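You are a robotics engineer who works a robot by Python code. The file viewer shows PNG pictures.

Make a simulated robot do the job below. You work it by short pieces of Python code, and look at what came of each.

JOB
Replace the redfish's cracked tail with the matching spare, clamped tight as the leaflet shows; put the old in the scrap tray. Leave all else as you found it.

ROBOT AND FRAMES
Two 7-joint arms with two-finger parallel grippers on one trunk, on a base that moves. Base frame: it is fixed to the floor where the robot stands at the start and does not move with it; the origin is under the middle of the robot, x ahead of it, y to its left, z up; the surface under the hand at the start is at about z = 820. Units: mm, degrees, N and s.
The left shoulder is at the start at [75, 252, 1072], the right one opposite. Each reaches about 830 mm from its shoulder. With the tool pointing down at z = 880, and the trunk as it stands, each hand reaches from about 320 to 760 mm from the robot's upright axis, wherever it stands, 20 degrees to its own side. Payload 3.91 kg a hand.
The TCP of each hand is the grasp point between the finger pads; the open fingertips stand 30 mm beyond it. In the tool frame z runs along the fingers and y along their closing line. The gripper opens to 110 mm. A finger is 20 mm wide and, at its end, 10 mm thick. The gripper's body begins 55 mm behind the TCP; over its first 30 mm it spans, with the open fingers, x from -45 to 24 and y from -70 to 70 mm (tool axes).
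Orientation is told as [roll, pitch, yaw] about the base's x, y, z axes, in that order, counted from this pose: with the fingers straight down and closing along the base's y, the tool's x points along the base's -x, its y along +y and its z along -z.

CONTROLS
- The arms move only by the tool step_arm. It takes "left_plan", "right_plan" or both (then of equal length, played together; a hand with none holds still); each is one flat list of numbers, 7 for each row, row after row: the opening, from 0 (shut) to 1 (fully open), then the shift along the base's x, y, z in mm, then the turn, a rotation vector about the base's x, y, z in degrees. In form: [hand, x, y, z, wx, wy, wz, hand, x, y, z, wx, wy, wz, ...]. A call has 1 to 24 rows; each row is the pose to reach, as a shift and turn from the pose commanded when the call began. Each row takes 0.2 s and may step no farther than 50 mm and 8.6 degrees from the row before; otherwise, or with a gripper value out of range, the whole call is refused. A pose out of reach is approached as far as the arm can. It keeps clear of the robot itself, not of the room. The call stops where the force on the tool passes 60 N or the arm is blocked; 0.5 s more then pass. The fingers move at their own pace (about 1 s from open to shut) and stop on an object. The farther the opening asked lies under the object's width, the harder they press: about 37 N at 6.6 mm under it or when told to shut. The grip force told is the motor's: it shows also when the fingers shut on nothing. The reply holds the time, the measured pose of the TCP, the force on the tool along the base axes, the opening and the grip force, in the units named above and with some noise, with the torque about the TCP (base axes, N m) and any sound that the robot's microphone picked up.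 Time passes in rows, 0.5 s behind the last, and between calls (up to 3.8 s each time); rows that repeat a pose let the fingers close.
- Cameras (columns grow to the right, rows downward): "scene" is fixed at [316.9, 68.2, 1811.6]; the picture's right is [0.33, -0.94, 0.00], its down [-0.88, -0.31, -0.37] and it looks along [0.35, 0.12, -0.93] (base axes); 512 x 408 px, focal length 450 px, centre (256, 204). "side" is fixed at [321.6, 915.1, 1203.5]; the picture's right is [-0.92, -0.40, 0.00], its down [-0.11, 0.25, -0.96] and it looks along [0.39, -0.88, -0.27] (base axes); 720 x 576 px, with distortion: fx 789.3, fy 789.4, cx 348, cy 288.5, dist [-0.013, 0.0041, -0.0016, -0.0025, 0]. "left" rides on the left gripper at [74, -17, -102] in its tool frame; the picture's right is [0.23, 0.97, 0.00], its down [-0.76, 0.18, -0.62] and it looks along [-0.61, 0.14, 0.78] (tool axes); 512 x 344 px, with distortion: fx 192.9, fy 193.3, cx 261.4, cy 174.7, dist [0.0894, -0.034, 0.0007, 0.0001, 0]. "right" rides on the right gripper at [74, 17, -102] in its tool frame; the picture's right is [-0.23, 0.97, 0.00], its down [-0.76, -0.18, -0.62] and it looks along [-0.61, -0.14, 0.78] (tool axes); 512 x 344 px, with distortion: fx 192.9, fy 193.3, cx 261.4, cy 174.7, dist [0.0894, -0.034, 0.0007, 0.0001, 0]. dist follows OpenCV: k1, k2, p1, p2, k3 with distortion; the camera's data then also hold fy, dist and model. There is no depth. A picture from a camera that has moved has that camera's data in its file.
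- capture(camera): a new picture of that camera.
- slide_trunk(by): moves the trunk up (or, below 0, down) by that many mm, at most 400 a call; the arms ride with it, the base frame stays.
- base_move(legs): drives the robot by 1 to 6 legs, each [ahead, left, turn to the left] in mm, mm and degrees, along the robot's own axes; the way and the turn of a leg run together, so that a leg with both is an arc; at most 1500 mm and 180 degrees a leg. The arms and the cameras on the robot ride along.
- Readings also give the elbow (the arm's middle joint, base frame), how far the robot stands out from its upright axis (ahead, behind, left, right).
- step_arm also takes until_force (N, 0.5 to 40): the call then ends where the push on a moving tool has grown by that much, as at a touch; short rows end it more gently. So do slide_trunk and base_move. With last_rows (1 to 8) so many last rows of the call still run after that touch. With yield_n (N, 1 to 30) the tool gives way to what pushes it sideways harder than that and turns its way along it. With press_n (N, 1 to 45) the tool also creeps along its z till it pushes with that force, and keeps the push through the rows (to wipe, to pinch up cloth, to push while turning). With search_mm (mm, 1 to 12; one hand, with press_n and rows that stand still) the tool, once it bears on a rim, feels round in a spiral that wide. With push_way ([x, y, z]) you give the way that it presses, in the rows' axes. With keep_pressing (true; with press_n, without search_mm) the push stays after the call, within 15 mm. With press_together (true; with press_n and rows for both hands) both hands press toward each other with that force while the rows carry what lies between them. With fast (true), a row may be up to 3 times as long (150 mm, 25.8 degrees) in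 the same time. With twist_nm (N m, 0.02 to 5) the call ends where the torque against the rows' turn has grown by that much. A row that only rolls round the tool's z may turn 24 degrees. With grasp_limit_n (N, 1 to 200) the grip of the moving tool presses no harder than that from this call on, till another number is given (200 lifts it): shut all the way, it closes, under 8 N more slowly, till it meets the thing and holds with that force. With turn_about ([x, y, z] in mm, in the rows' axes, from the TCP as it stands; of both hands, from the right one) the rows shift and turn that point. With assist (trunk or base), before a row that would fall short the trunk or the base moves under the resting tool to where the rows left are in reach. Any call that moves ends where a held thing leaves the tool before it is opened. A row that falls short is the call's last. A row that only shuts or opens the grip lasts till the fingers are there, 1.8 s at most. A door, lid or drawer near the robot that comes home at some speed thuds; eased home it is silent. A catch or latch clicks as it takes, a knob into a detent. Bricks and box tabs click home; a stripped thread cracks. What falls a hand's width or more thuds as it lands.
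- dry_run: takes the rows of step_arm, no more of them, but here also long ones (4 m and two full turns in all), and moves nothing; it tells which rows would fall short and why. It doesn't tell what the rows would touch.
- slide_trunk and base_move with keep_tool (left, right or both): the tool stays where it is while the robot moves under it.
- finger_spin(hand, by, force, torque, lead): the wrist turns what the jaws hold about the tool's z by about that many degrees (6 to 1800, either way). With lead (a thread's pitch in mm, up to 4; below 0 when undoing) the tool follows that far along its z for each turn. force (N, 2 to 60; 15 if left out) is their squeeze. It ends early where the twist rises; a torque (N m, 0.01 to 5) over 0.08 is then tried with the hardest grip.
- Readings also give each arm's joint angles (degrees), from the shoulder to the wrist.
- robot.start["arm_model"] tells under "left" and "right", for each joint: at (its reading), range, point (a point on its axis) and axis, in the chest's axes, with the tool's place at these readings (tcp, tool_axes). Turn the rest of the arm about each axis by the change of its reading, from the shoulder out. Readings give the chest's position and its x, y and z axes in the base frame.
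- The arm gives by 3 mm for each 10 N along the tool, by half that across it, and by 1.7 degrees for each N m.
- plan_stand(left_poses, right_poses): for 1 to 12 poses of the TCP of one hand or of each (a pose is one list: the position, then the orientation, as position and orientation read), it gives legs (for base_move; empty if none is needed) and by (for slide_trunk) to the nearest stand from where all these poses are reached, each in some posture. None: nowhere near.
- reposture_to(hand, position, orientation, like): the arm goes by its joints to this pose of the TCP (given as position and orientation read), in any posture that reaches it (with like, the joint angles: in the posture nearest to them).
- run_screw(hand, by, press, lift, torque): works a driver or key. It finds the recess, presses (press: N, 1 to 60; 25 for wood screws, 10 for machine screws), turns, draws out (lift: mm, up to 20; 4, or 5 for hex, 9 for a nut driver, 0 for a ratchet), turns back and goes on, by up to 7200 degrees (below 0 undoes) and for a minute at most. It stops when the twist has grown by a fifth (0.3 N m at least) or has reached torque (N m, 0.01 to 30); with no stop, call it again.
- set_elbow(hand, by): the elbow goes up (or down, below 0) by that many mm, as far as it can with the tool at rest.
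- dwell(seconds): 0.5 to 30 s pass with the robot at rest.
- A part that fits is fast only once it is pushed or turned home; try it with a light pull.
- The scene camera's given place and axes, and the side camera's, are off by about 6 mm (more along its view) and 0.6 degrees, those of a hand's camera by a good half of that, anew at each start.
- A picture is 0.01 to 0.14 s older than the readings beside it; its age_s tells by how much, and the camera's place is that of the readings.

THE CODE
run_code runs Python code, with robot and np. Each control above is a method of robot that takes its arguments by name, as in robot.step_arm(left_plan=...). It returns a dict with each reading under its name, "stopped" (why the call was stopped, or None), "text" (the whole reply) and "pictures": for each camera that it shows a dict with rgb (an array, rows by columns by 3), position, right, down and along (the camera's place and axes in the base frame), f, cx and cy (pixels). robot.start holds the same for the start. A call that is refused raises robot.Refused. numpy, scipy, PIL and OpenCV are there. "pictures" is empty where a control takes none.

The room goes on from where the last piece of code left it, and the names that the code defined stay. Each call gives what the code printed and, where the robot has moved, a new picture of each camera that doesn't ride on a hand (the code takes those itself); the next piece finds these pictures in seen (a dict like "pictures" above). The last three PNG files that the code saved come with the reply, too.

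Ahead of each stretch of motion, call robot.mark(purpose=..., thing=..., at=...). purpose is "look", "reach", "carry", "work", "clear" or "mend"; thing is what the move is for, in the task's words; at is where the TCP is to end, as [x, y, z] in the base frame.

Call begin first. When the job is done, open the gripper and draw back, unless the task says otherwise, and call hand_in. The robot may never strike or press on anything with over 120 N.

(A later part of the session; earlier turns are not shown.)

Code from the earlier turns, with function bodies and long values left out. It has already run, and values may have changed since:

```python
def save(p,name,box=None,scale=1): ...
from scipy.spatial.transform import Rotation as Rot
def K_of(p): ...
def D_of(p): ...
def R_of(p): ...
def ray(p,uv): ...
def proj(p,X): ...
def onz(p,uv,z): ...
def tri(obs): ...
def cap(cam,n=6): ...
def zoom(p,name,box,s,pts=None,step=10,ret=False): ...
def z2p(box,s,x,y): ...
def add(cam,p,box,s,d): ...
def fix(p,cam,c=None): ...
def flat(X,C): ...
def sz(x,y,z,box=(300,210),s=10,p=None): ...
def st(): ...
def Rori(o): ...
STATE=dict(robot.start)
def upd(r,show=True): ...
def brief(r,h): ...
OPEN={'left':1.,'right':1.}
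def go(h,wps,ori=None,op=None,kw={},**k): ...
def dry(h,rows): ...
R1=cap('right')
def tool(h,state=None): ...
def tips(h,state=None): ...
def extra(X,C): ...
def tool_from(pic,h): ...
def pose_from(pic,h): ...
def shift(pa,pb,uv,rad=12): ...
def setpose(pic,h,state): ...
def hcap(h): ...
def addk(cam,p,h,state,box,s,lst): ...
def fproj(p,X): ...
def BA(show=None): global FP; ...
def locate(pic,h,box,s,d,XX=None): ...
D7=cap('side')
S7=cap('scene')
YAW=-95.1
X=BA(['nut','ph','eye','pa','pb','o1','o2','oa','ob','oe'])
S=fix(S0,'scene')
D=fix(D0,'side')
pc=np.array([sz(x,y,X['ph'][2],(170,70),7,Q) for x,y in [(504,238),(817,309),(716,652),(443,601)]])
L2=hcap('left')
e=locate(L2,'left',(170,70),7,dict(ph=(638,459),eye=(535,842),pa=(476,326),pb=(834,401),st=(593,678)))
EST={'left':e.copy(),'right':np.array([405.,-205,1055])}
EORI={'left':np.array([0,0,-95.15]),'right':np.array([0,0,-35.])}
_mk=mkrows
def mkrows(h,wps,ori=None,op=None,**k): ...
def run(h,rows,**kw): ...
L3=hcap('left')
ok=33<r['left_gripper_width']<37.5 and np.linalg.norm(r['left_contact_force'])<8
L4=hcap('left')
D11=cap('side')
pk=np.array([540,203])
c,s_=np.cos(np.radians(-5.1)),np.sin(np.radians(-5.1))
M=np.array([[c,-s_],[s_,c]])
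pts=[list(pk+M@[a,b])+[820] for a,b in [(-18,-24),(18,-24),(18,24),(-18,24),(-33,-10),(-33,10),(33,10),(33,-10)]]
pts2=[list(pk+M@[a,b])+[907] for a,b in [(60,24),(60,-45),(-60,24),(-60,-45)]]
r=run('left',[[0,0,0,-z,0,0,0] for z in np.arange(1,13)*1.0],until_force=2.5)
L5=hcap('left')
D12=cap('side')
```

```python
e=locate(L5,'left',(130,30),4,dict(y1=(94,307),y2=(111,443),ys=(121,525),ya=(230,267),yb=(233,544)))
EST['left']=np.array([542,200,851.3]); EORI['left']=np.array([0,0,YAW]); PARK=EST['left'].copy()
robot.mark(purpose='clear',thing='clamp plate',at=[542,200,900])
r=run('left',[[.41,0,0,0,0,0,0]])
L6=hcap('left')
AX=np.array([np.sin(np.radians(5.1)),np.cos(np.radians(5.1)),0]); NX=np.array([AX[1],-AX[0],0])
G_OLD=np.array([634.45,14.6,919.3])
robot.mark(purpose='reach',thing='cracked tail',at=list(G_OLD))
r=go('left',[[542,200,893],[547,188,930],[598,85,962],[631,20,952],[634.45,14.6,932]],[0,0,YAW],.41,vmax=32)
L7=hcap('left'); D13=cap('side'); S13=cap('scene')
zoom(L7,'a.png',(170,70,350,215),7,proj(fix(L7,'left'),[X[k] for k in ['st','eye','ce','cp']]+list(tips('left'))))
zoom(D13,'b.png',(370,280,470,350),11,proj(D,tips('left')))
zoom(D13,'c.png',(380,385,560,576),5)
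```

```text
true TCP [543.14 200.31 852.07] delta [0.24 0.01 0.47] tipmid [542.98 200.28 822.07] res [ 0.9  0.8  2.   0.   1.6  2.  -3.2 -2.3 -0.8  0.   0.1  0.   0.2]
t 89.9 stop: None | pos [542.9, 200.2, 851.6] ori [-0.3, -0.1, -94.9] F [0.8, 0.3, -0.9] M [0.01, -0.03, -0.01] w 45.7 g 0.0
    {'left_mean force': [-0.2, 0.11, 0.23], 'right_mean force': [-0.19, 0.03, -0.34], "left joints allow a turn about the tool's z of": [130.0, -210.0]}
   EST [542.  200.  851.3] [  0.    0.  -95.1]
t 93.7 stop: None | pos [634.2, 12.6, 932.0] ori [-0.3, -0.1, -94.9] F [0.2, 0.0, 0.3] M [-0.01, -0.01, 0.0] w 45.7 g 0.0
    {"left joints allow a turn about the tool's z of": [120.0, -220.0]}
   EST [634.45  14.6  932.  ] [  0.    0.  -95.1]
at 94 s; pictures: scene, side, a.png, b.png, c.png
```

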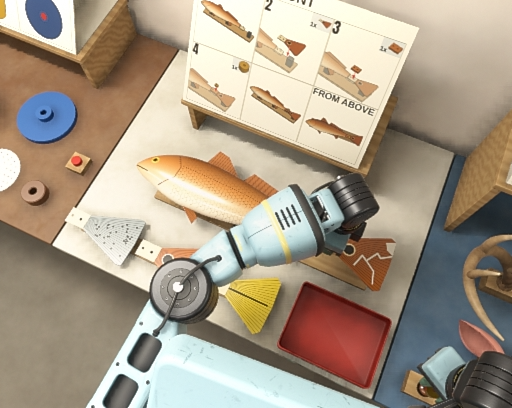

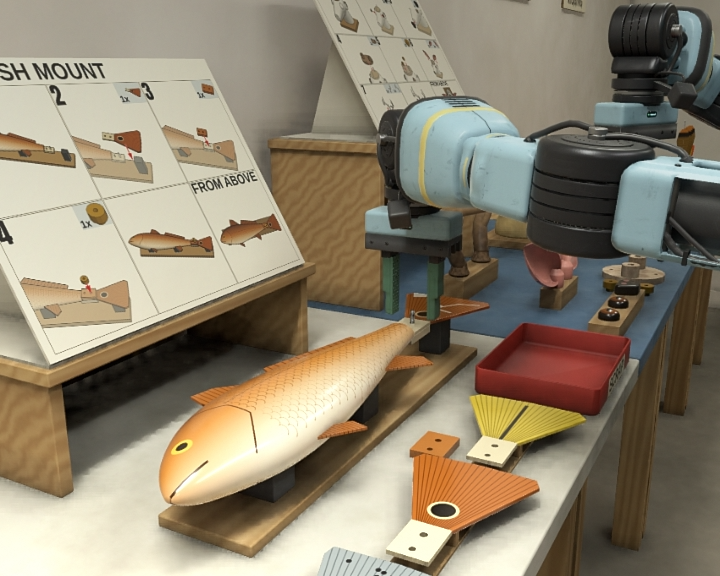

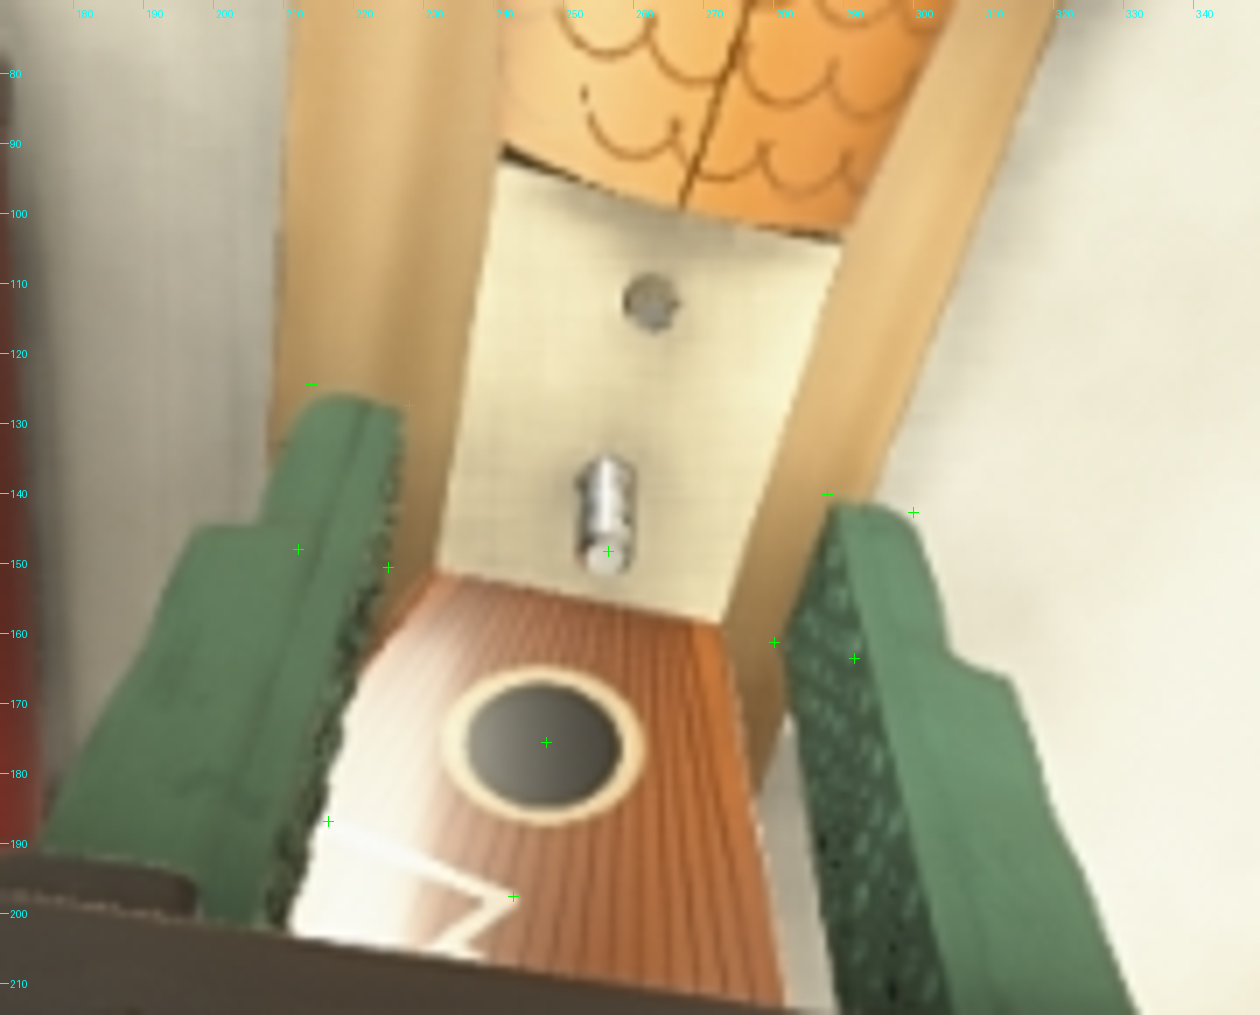

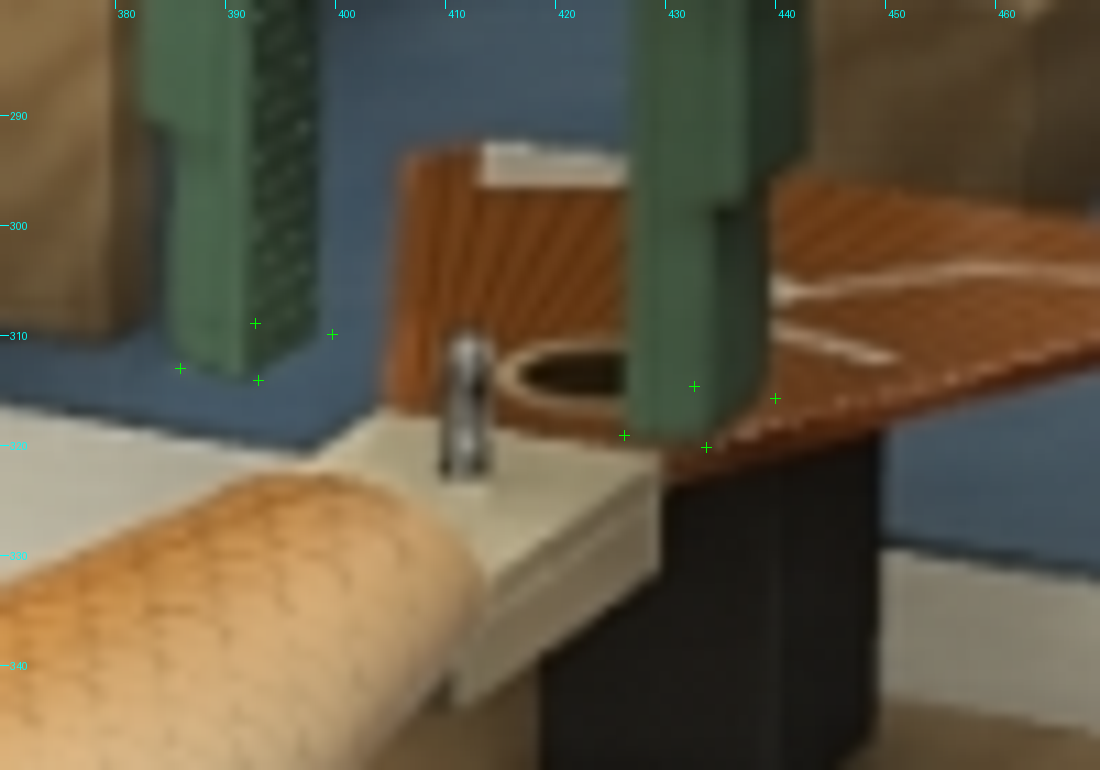

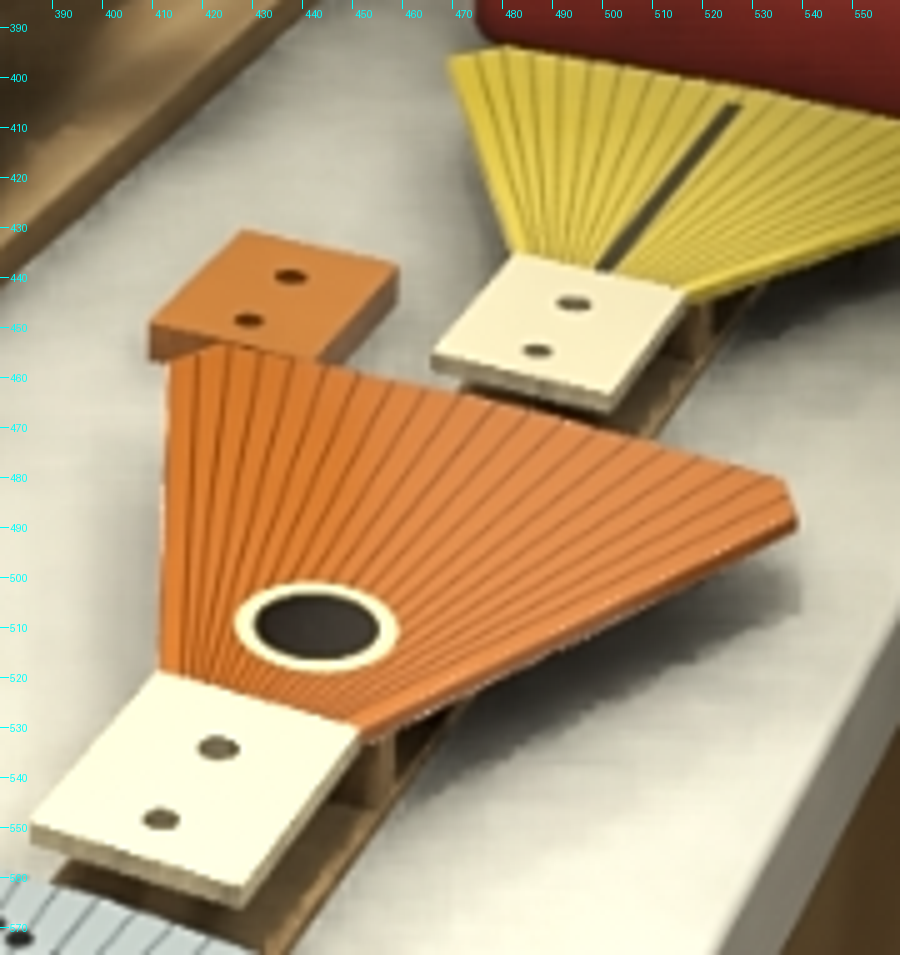

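```python
X['t1']=np.array([636.4,36.4,892.0])
e=locate(L7,'left',(170,70),7,dict(st=(605,556),eye=(544,745),cp=(512,902),t1=(651,302)))
EST['left']=e.copy()
Q=fix(L7,'left'); Q['position']=Q['position']+e-np.array(STATE['left_position'])
tc=np.array([sz(x,y,892,(170,70),7,Q) for x,y in [(499,163),(842,246),(721,624),(437,571)]]); print(tc)
for k,v in zip(['ta','tb','tc','td'],tc): X[k]=v
r=go('left',[[634.4,14.0,919.4]],[0,0,YAW],.375,vmax=6)
L8=hcap('left'); D14=cap('side')
zoom(L8,'a.png',(170,70,350,215),7,proj(fix(L8,'left'),[X[k] for k in ['st','eye','t1','ta','tb','tc','td']]+list(tips('left'))))
zoom(D14,'b.png',(395,300,455,350),18,proj(D,tips('left')))
```

```text
true TCP [634.48  13.88 932.63] delta [0.28 1.28 0.63] tipmid [634.32  13.84 902.63] res [-0.3  1.3  0.1  0.6 -0.2 -1.2  0.4 -0.9  0.1  0.4  0.2]
[[619.2  47.7 892. ]
 [655.2  44.8 892. ]
 [651.2  -3.3 892. ]
 [615.2  -0.7 892. ]]
t 94.6 stop: None | pos [635.5, 13.3, 919.0] ori [-0.3, 0.0, -94.8] F [-0.9, -0.1, 0.9] M [0.02, -0.03, 0.01] w 42.2 g 0.0
    {"left joints allow a turn about the tool's z of": [120.0, -220.0]}
   EST [634.4  14.  919.4] [  0.    0.  -95.1]
at 95 s; pictures: scene, side, a.png, b.png
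```

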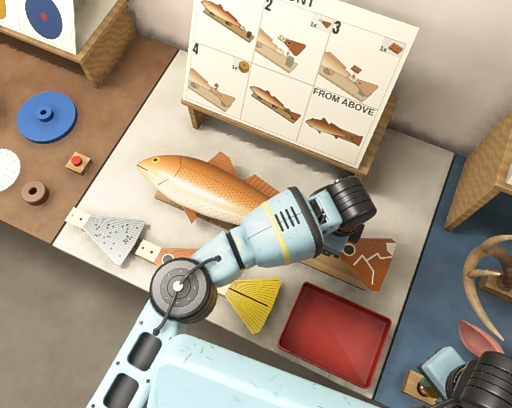

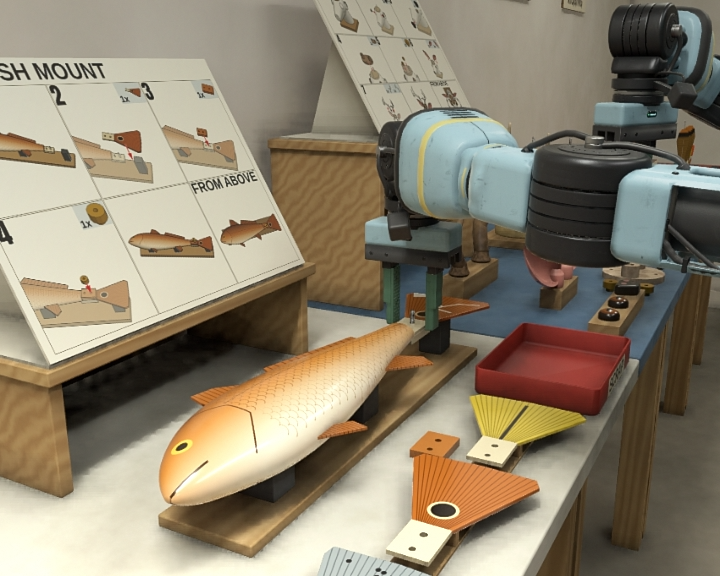

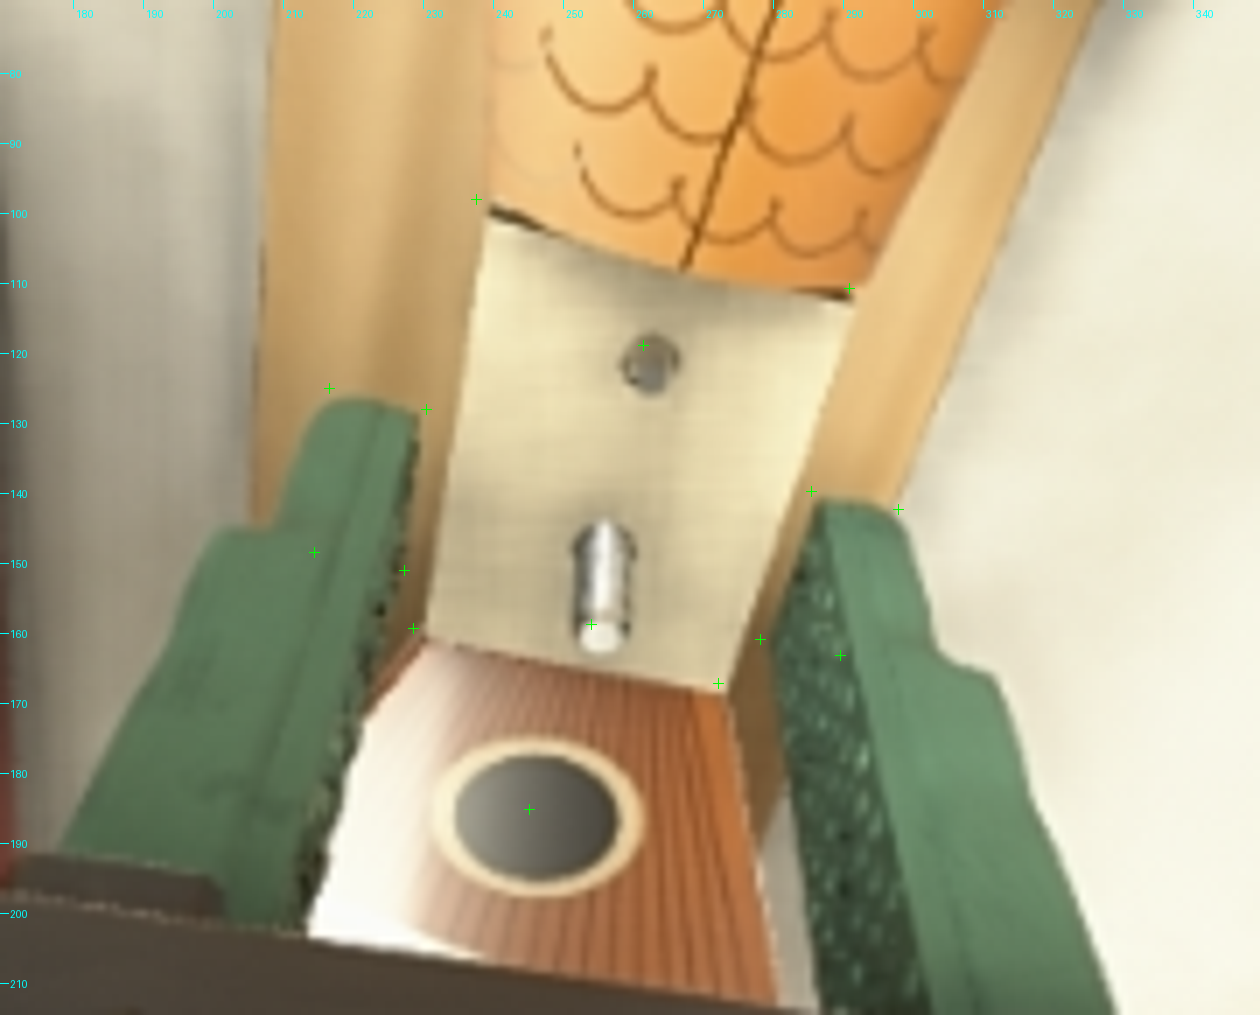

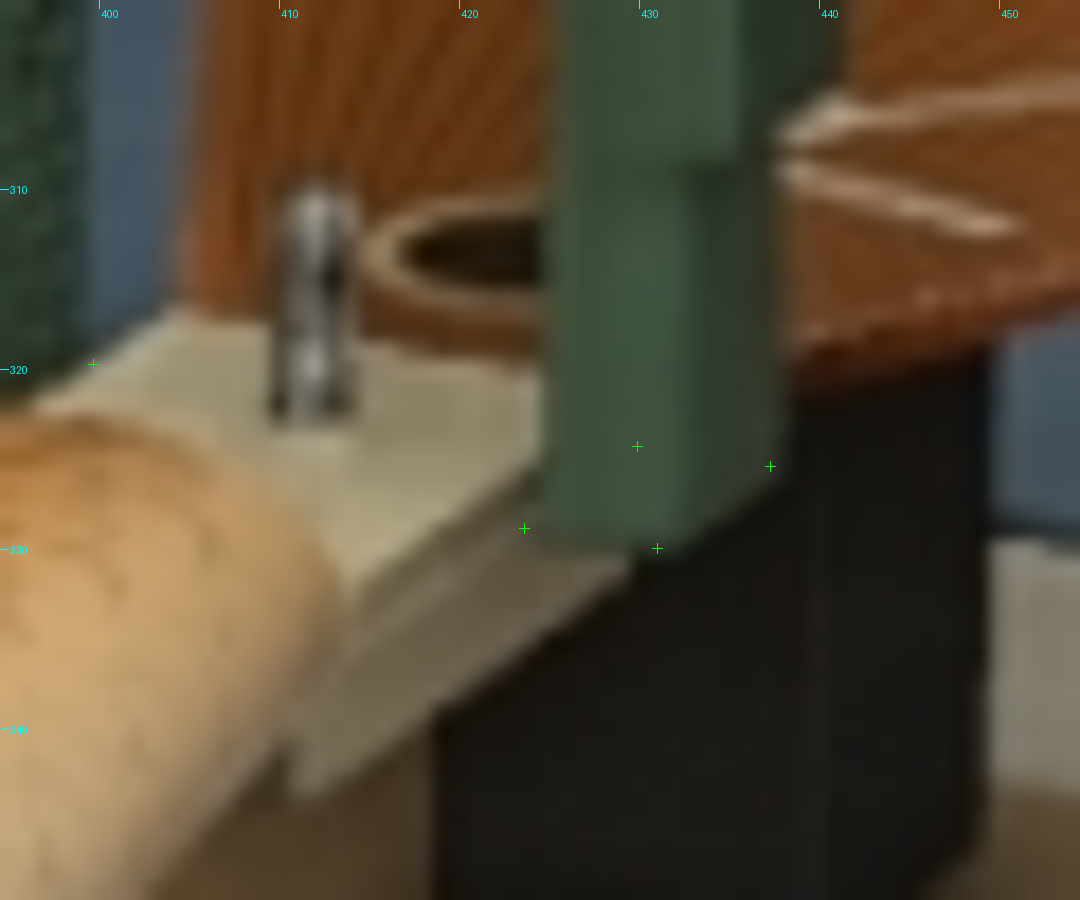

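```python
e=locate(L8,'left',(170,70),7,dict(st=(599,637),eye=(537,817),t1=(651,364),ta=(486,219),tb=(854,304),tc=(727,694),td=(425,636)))
r=run('left',[[0,0,0,0,0,0,0],[0,0,0,0,0,0,0]],grasp_limit_n=35)
L9=hcap('left'); D15=cap('side'); OLD_GRIP=e.copy(); EST['left']=e.copy()
ok=32<r['left_gripper_width']<37.5 and np.linalg.norm(r['left_contact_force'])<8
if ok:
    robot.mark(purpose='carry',thing='cracked tail',at=[467,-8,855])
    r=run('left',[[0,0,0,z,0,0,0] for z in (1.5,4,8,13,18,23,28,32)],until_force=5)
L10=hcap('left'); D16=cap('side')
zoom(L9,'a.png',(170,70,350,215),5)
zoom(L10,'b.png',(170,70,350,215),5)
zoom(D16,'c.png',(370,255,500,355),9)
```

```text
true TCP [634.42  15.1  919.72] delta [-1.08  1.8   0.72] tipmid [634.26  15.11 889.72] res [ 0.6 -0.4 -0.  -0.1  0.1 -1.3  0.7  0.1  0.3  0.6 -1.5 -0.2 -0.7  1.5 -0.4  0.6  0.2]
t 95.3 stop: None | pos [635.8, 12.8, 919.1] ori [-0.3, 0.0, -94.8] F [0.0, 0.1, 0.2] M [-0.03, 0.02, 0.0] w 35.2 g 36.9
    {'left_mean force': [0.19, 0.04, 0.23], 'right_mean force': [0.15, 0.2, -0.31], "left joints allow a turn about the tool's z of": [120.0, -220.0]}
   EST [634.4  14.  919.4] [  0.    0.  -95.1]
t 97.4 stop: None | pos [635.8, 13.1, 949.2] ori [-0.3, 0.1, -94.8] F [0.2, -0.7, -0.9] M [0.01, -0.02, 0.07] w 35.2 g 36.7
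    {"left joints allow a turn about the tool's z of": [120.0, -220.0]}
   EST [634.42  15.1  951.72] [  0.    0.  -95.1]
at 97 s; pictures: scene, side, a.png, b.png, c.png
```

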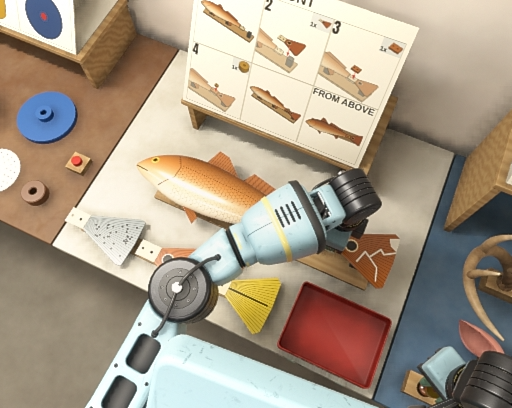

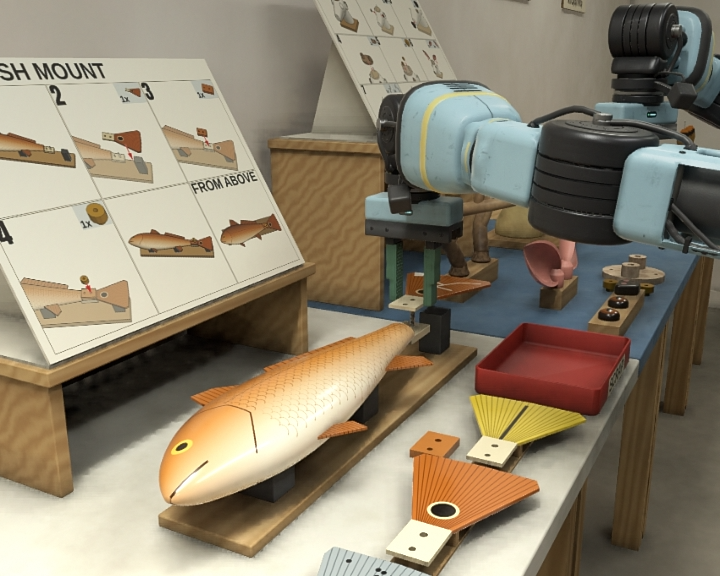

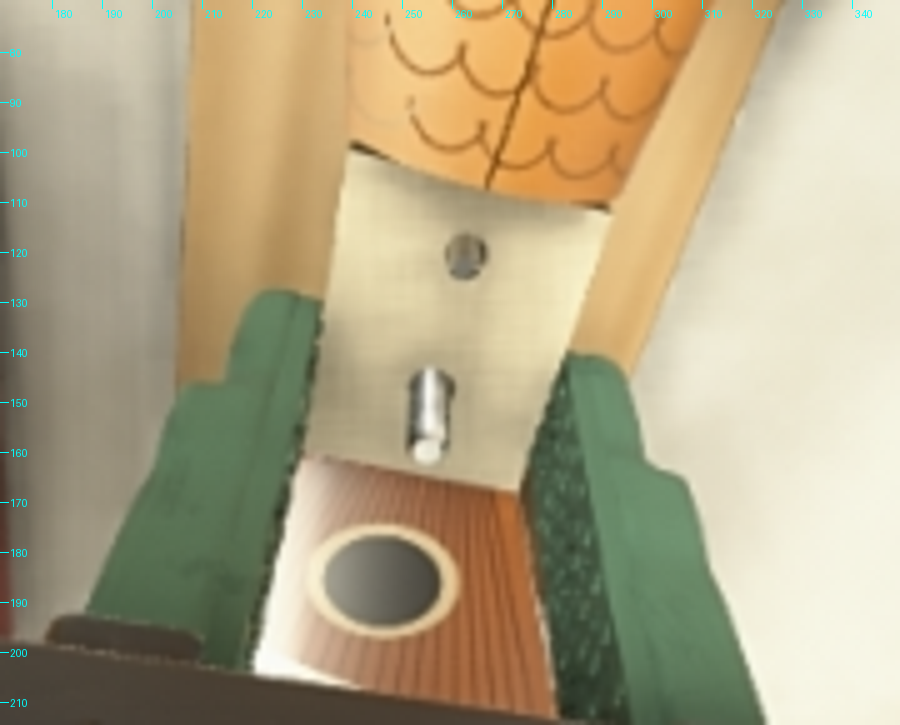

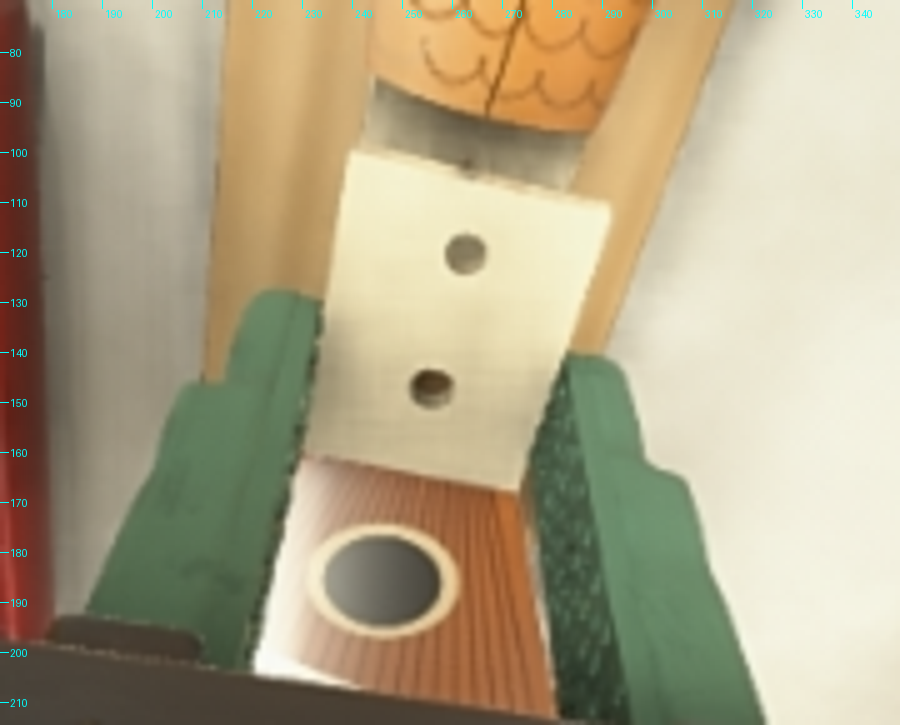

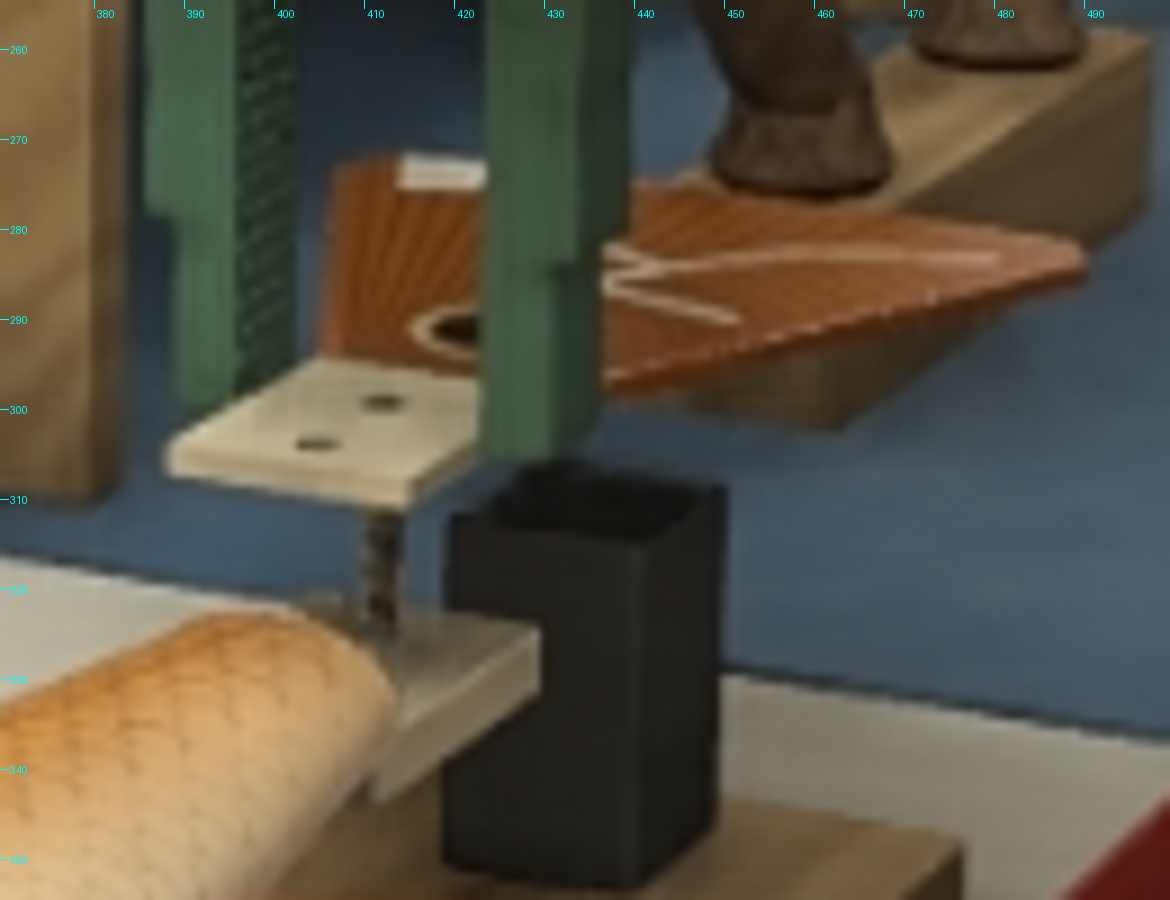

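```python
def trayp(c,L,W,z,yaw=-5.0):
    a=np.radians(yaw); M=np.array([[np.cos(a),-np.sin(a)],[np.sin(a),np.cos(a)]]); out=[]
    for t in (-.85,-.4,0,.4,.85):
        for q in ([W/2,t*L/2],[-W/2,t*L/2],[t*W/2,L/2],[t*W/2,-L/2]): out.append(list(np.array(c)+M@q)+[z])
    return out
T=trayp([463,-54],196,146,855)
zoom(S7,'a.png',(270,272,400,396),8,proj(S,T))
zoom(D7,'b.png',(465,310,645,425),6,proj(D,T))
zoom(R1,'c.png',(0,0,260,180),4,proj(fix(R1,'right'),T))
```

```text
at 97 s; pictures: a.png, b.png, c.png
```

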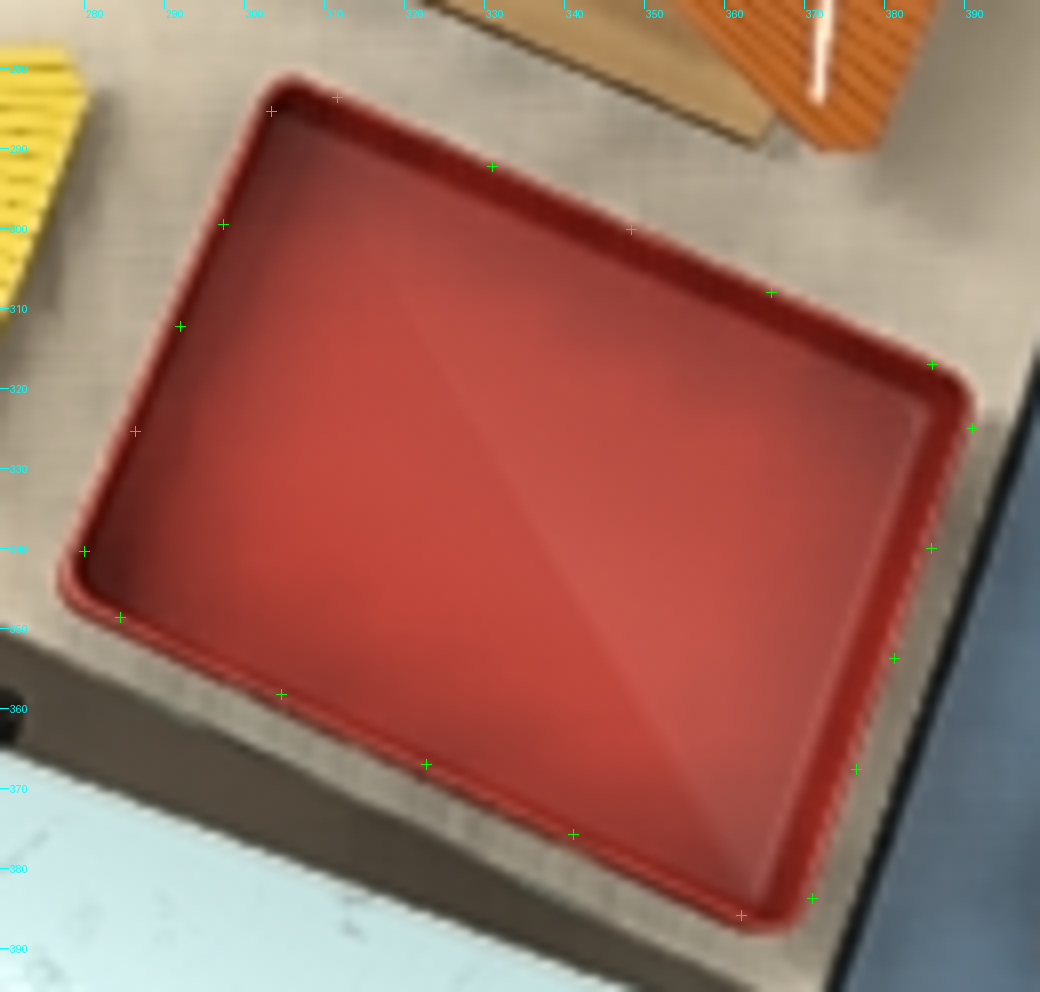

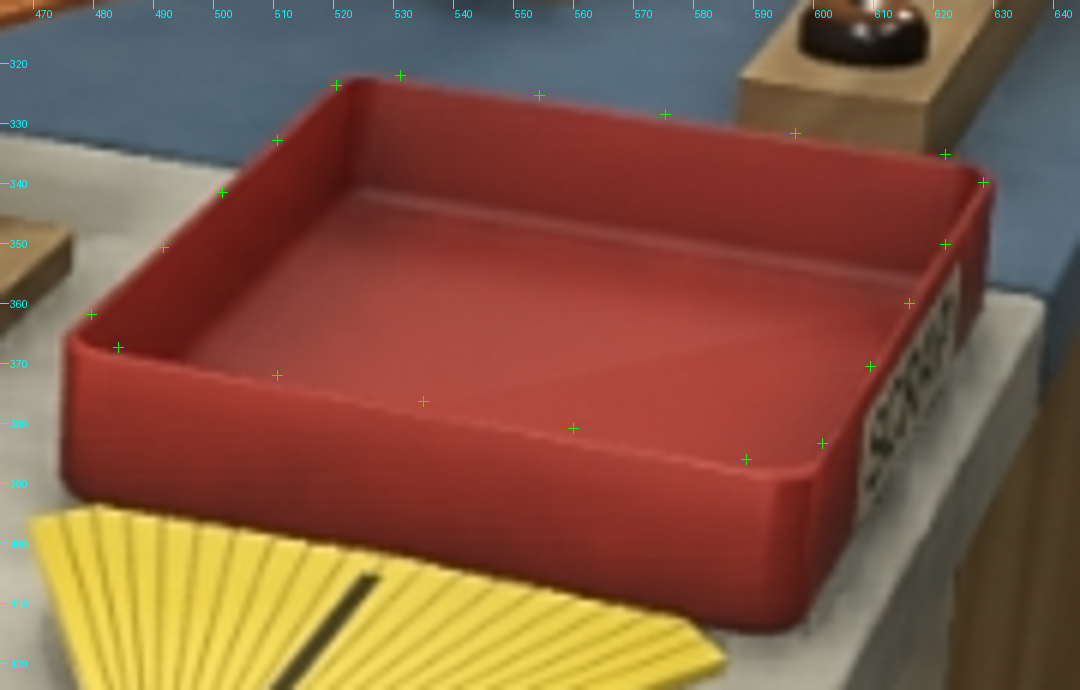

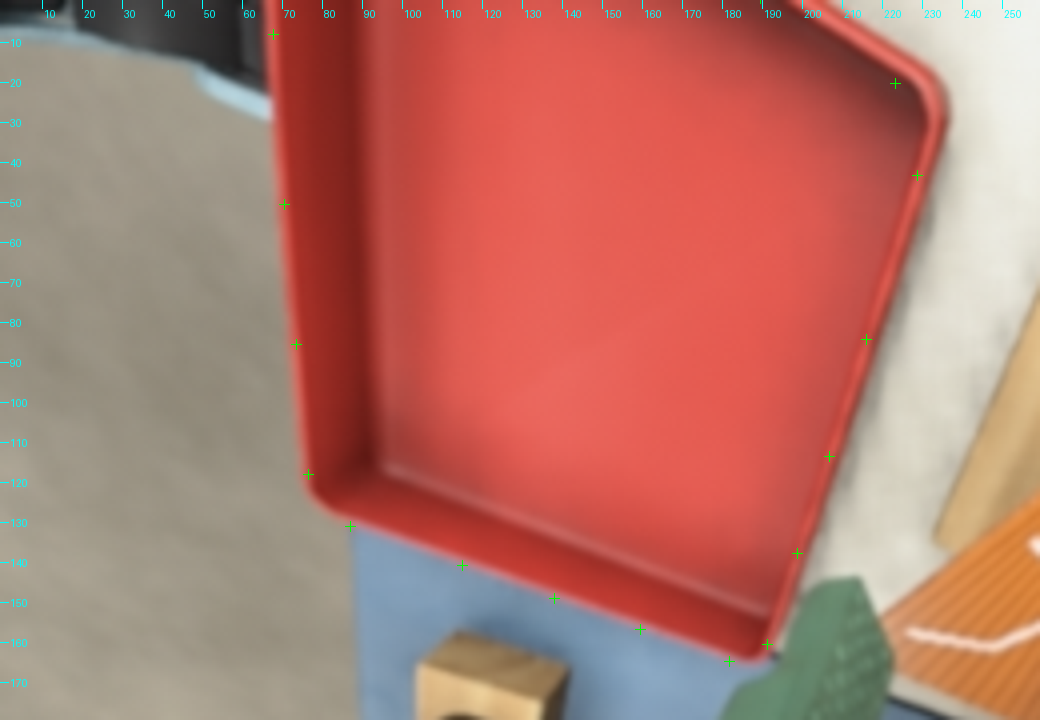

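```python
TP=np.array([463.5,-51,0])+49*AX
robot.mark(purpose='carry',thing='cracked tail',at=[TP[0],TP[1],855])
r=go('left',[[560,8,950],[480,TP[1]+1,925],[TP[0],TP[1],897],[TP[0],TP[1],862]],[0,0,YAW],0,vmax=25)
r=run('left',[[0,0,0,-z,0,0,0] for z in np.arange(1,14)*1.0],until_force=2.0)
L11=hcap('left'); D17=cap('side'); S17=cap('scene')
zoom(L11,'a.png',(100,30,420,230),4)
zoom(D17,'b.png',(370,260,650,425),4)
zoom(S17,'c.png',(270,210,410,396),6)
```

```text
t 100.7 stop: None | pos [469.6, -1.3, 859.9] ori [-0.3, 0.1, -94.8] F [-0.6, -0.4, -0.7] M [0.05, 0.03, 0.01] w 35.2 g 36.7
    {"left joints allow a turn about the tool's z of": [160.0, -180.0]}
   EST [467.86  -2.19 862.  ] [  0.    0.  -95.1]
t 103.0 stop: stopped in row 9 (left hand): the force on the tool changed by as much as was asked; the commanded pose now lies on the row's line, as far along as the tool got | pos [469.1, -2.5, 854.3] ori [-0.3, 0.0, -94.8] F [-0.1, -0.5, 0.3] M [-0.06, 0.04, -0.02] w 35.2 g 36.8
    {"left joints allow a turn about the tool's z of": [160.0, -180.0], 'stopped in row 9 (left hand)': "the force on the tool changed by as much as was asked; the commanded pose now lies on the row's line, as far along as the tool got"}
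   (EST from reading)
   EST [469.1  -2.5 854.3] [ -0.3   0.  -94.8]
at 103 s; pictures: scene, side, a.png, b.png, c.png
```

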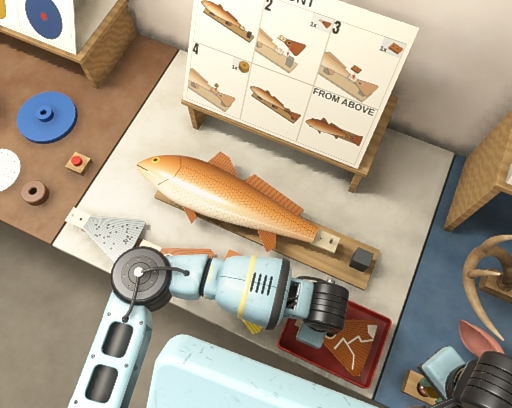

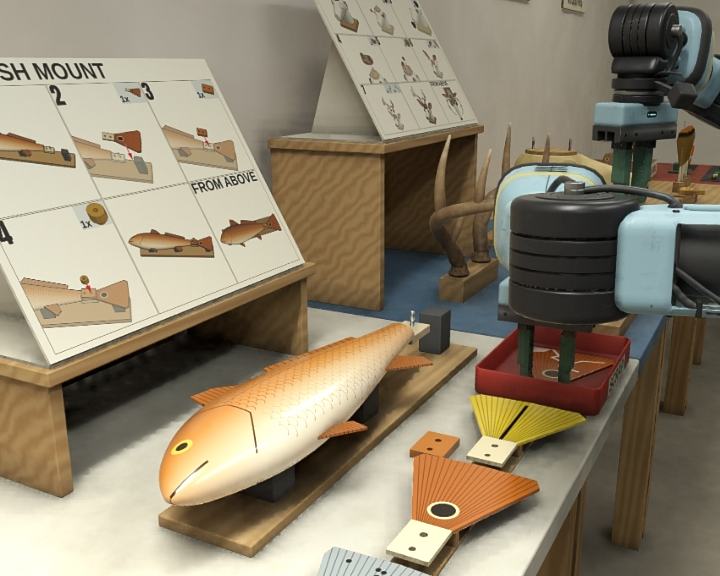

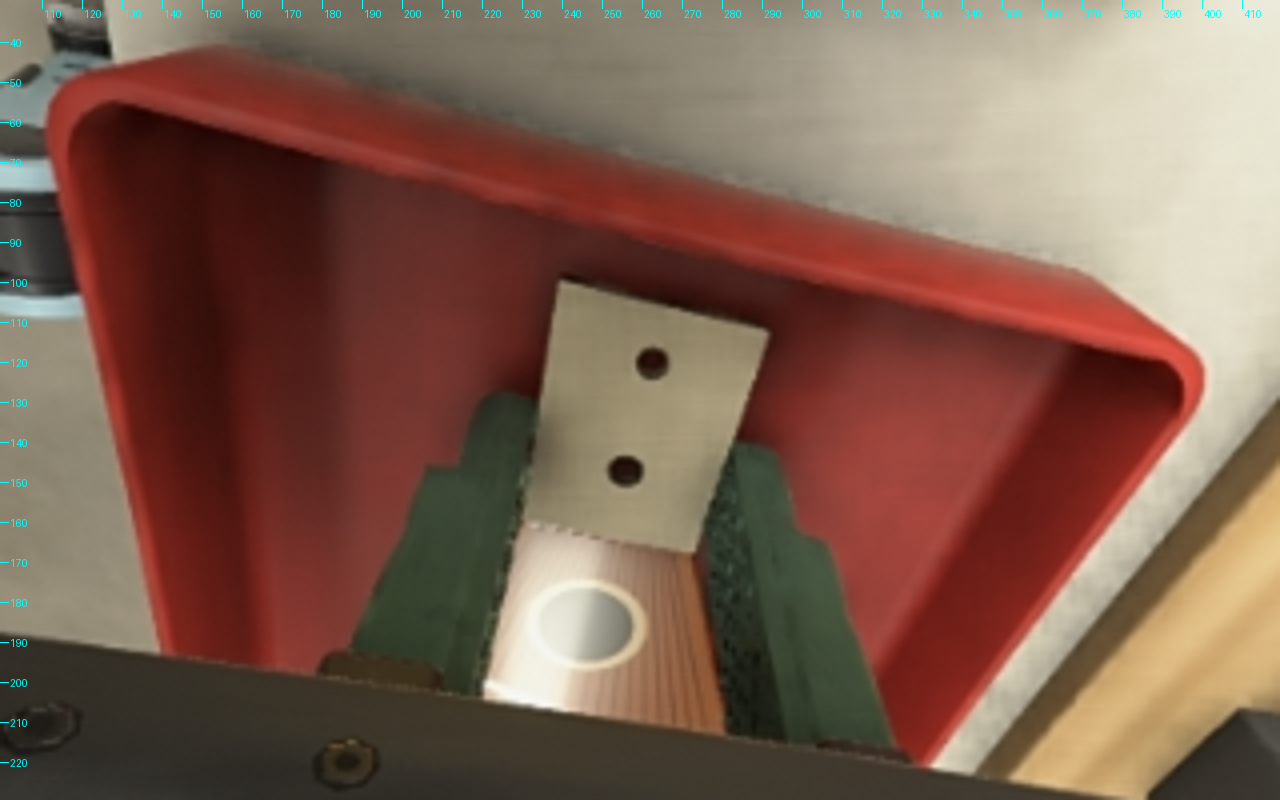

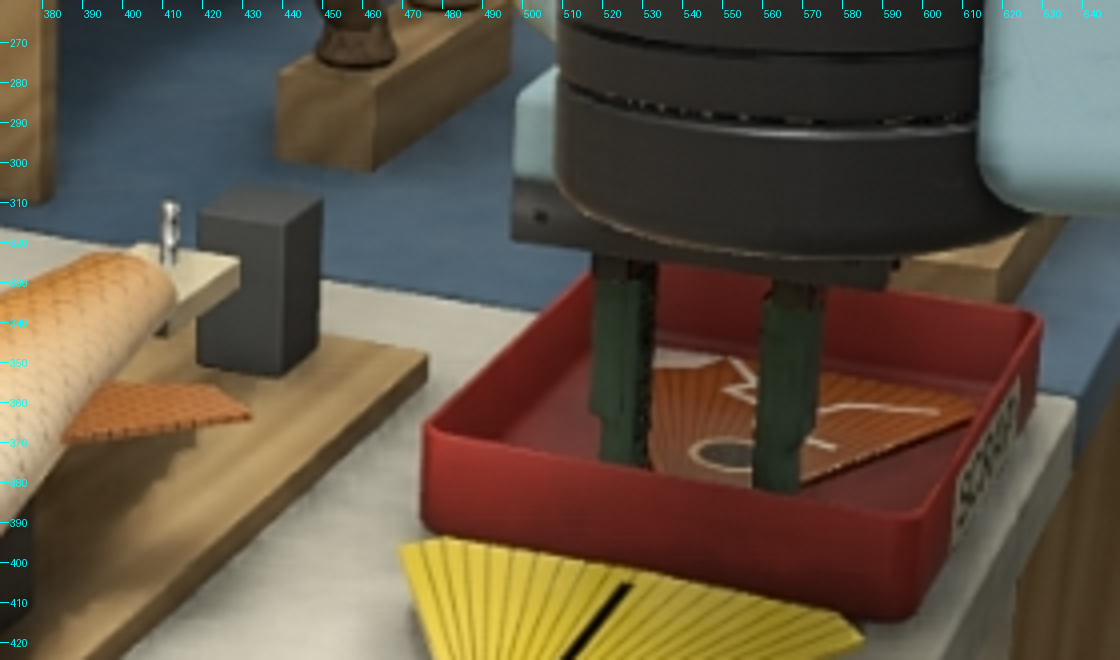

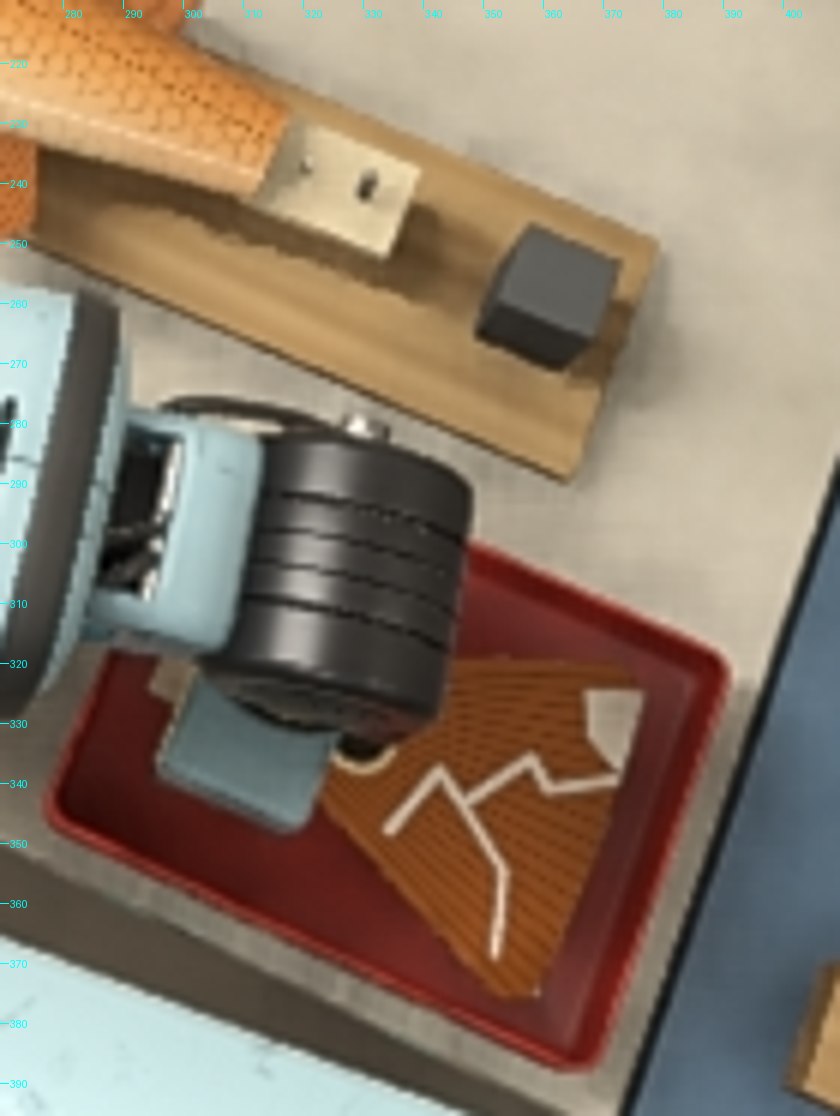

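```python
EST['left']=np.array([TP[0],TP[1],855.3]); EORI['left']=np.array([0,0,YAW])
robot.mark(purpose='clear',thing='cracked tail',at=[TP[0],TP[1],905])
r=run('left',[[.42,0,0,0,0,0,0]])
G=X['o2']+0.3*AX
robot.mark(purpose='reach',thing='matching spare tail',at=[G[0],G[1],868.5])
rows=mkrows('left',[[TP[0],TP[1],895],[472,45,925],[490,330,922],[G[0],G[1],884]],[0,0,YAW],.42,vmax=38); dry('left',rows)
r=run('left',rows)
L12=hcap('left'); D18=cap('side'); S18=cap('scene')
zoom(L12,'a.png',(170,70,350,215),7,proj(fix(L12,'left'),[X[k] for k in ['o1','o2','oe','oa','ob']]+list(tips('left'))))
zoom(D18,'b.png',(360,460,490,576),8,proj(D,tips('left')))
```

```text
t 103.5 stop: None | pos [469.1, -2.4, 854.2] ori [-0.3, 0.0, -94.8] F [0.5, 0.5, -0.2] M [0.02, -0.01, -0.02] w 46.3 g 0.1
    {'left_mean force': [-0.12, -0.21, -0.04], 'right_mean force': [-0.04, 0.38, -0.17], "left joints allow a turn about the tool's z of": [160.0, -180.0]}
   EST [467.86  -2.19 855.3 ] [  0.    0.  -95.1]
every row is in reach
t 108.3 stop: None | pos [494.0, 379.4, 883.5] ori [-0.3, 0.0, -94.8] F [-0.5, 0.3, -0.5] M [0.02, -0.03, 0.02] w 46.3 g 0.1
    {"left joints allow a turn about the tool's z of": [110.0, -220.0]}
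   EST [494.46 380.12 884.  ] [  0.    0.  -95.1]
at 108 s; pictures: scene, side, a.png, b.png
```

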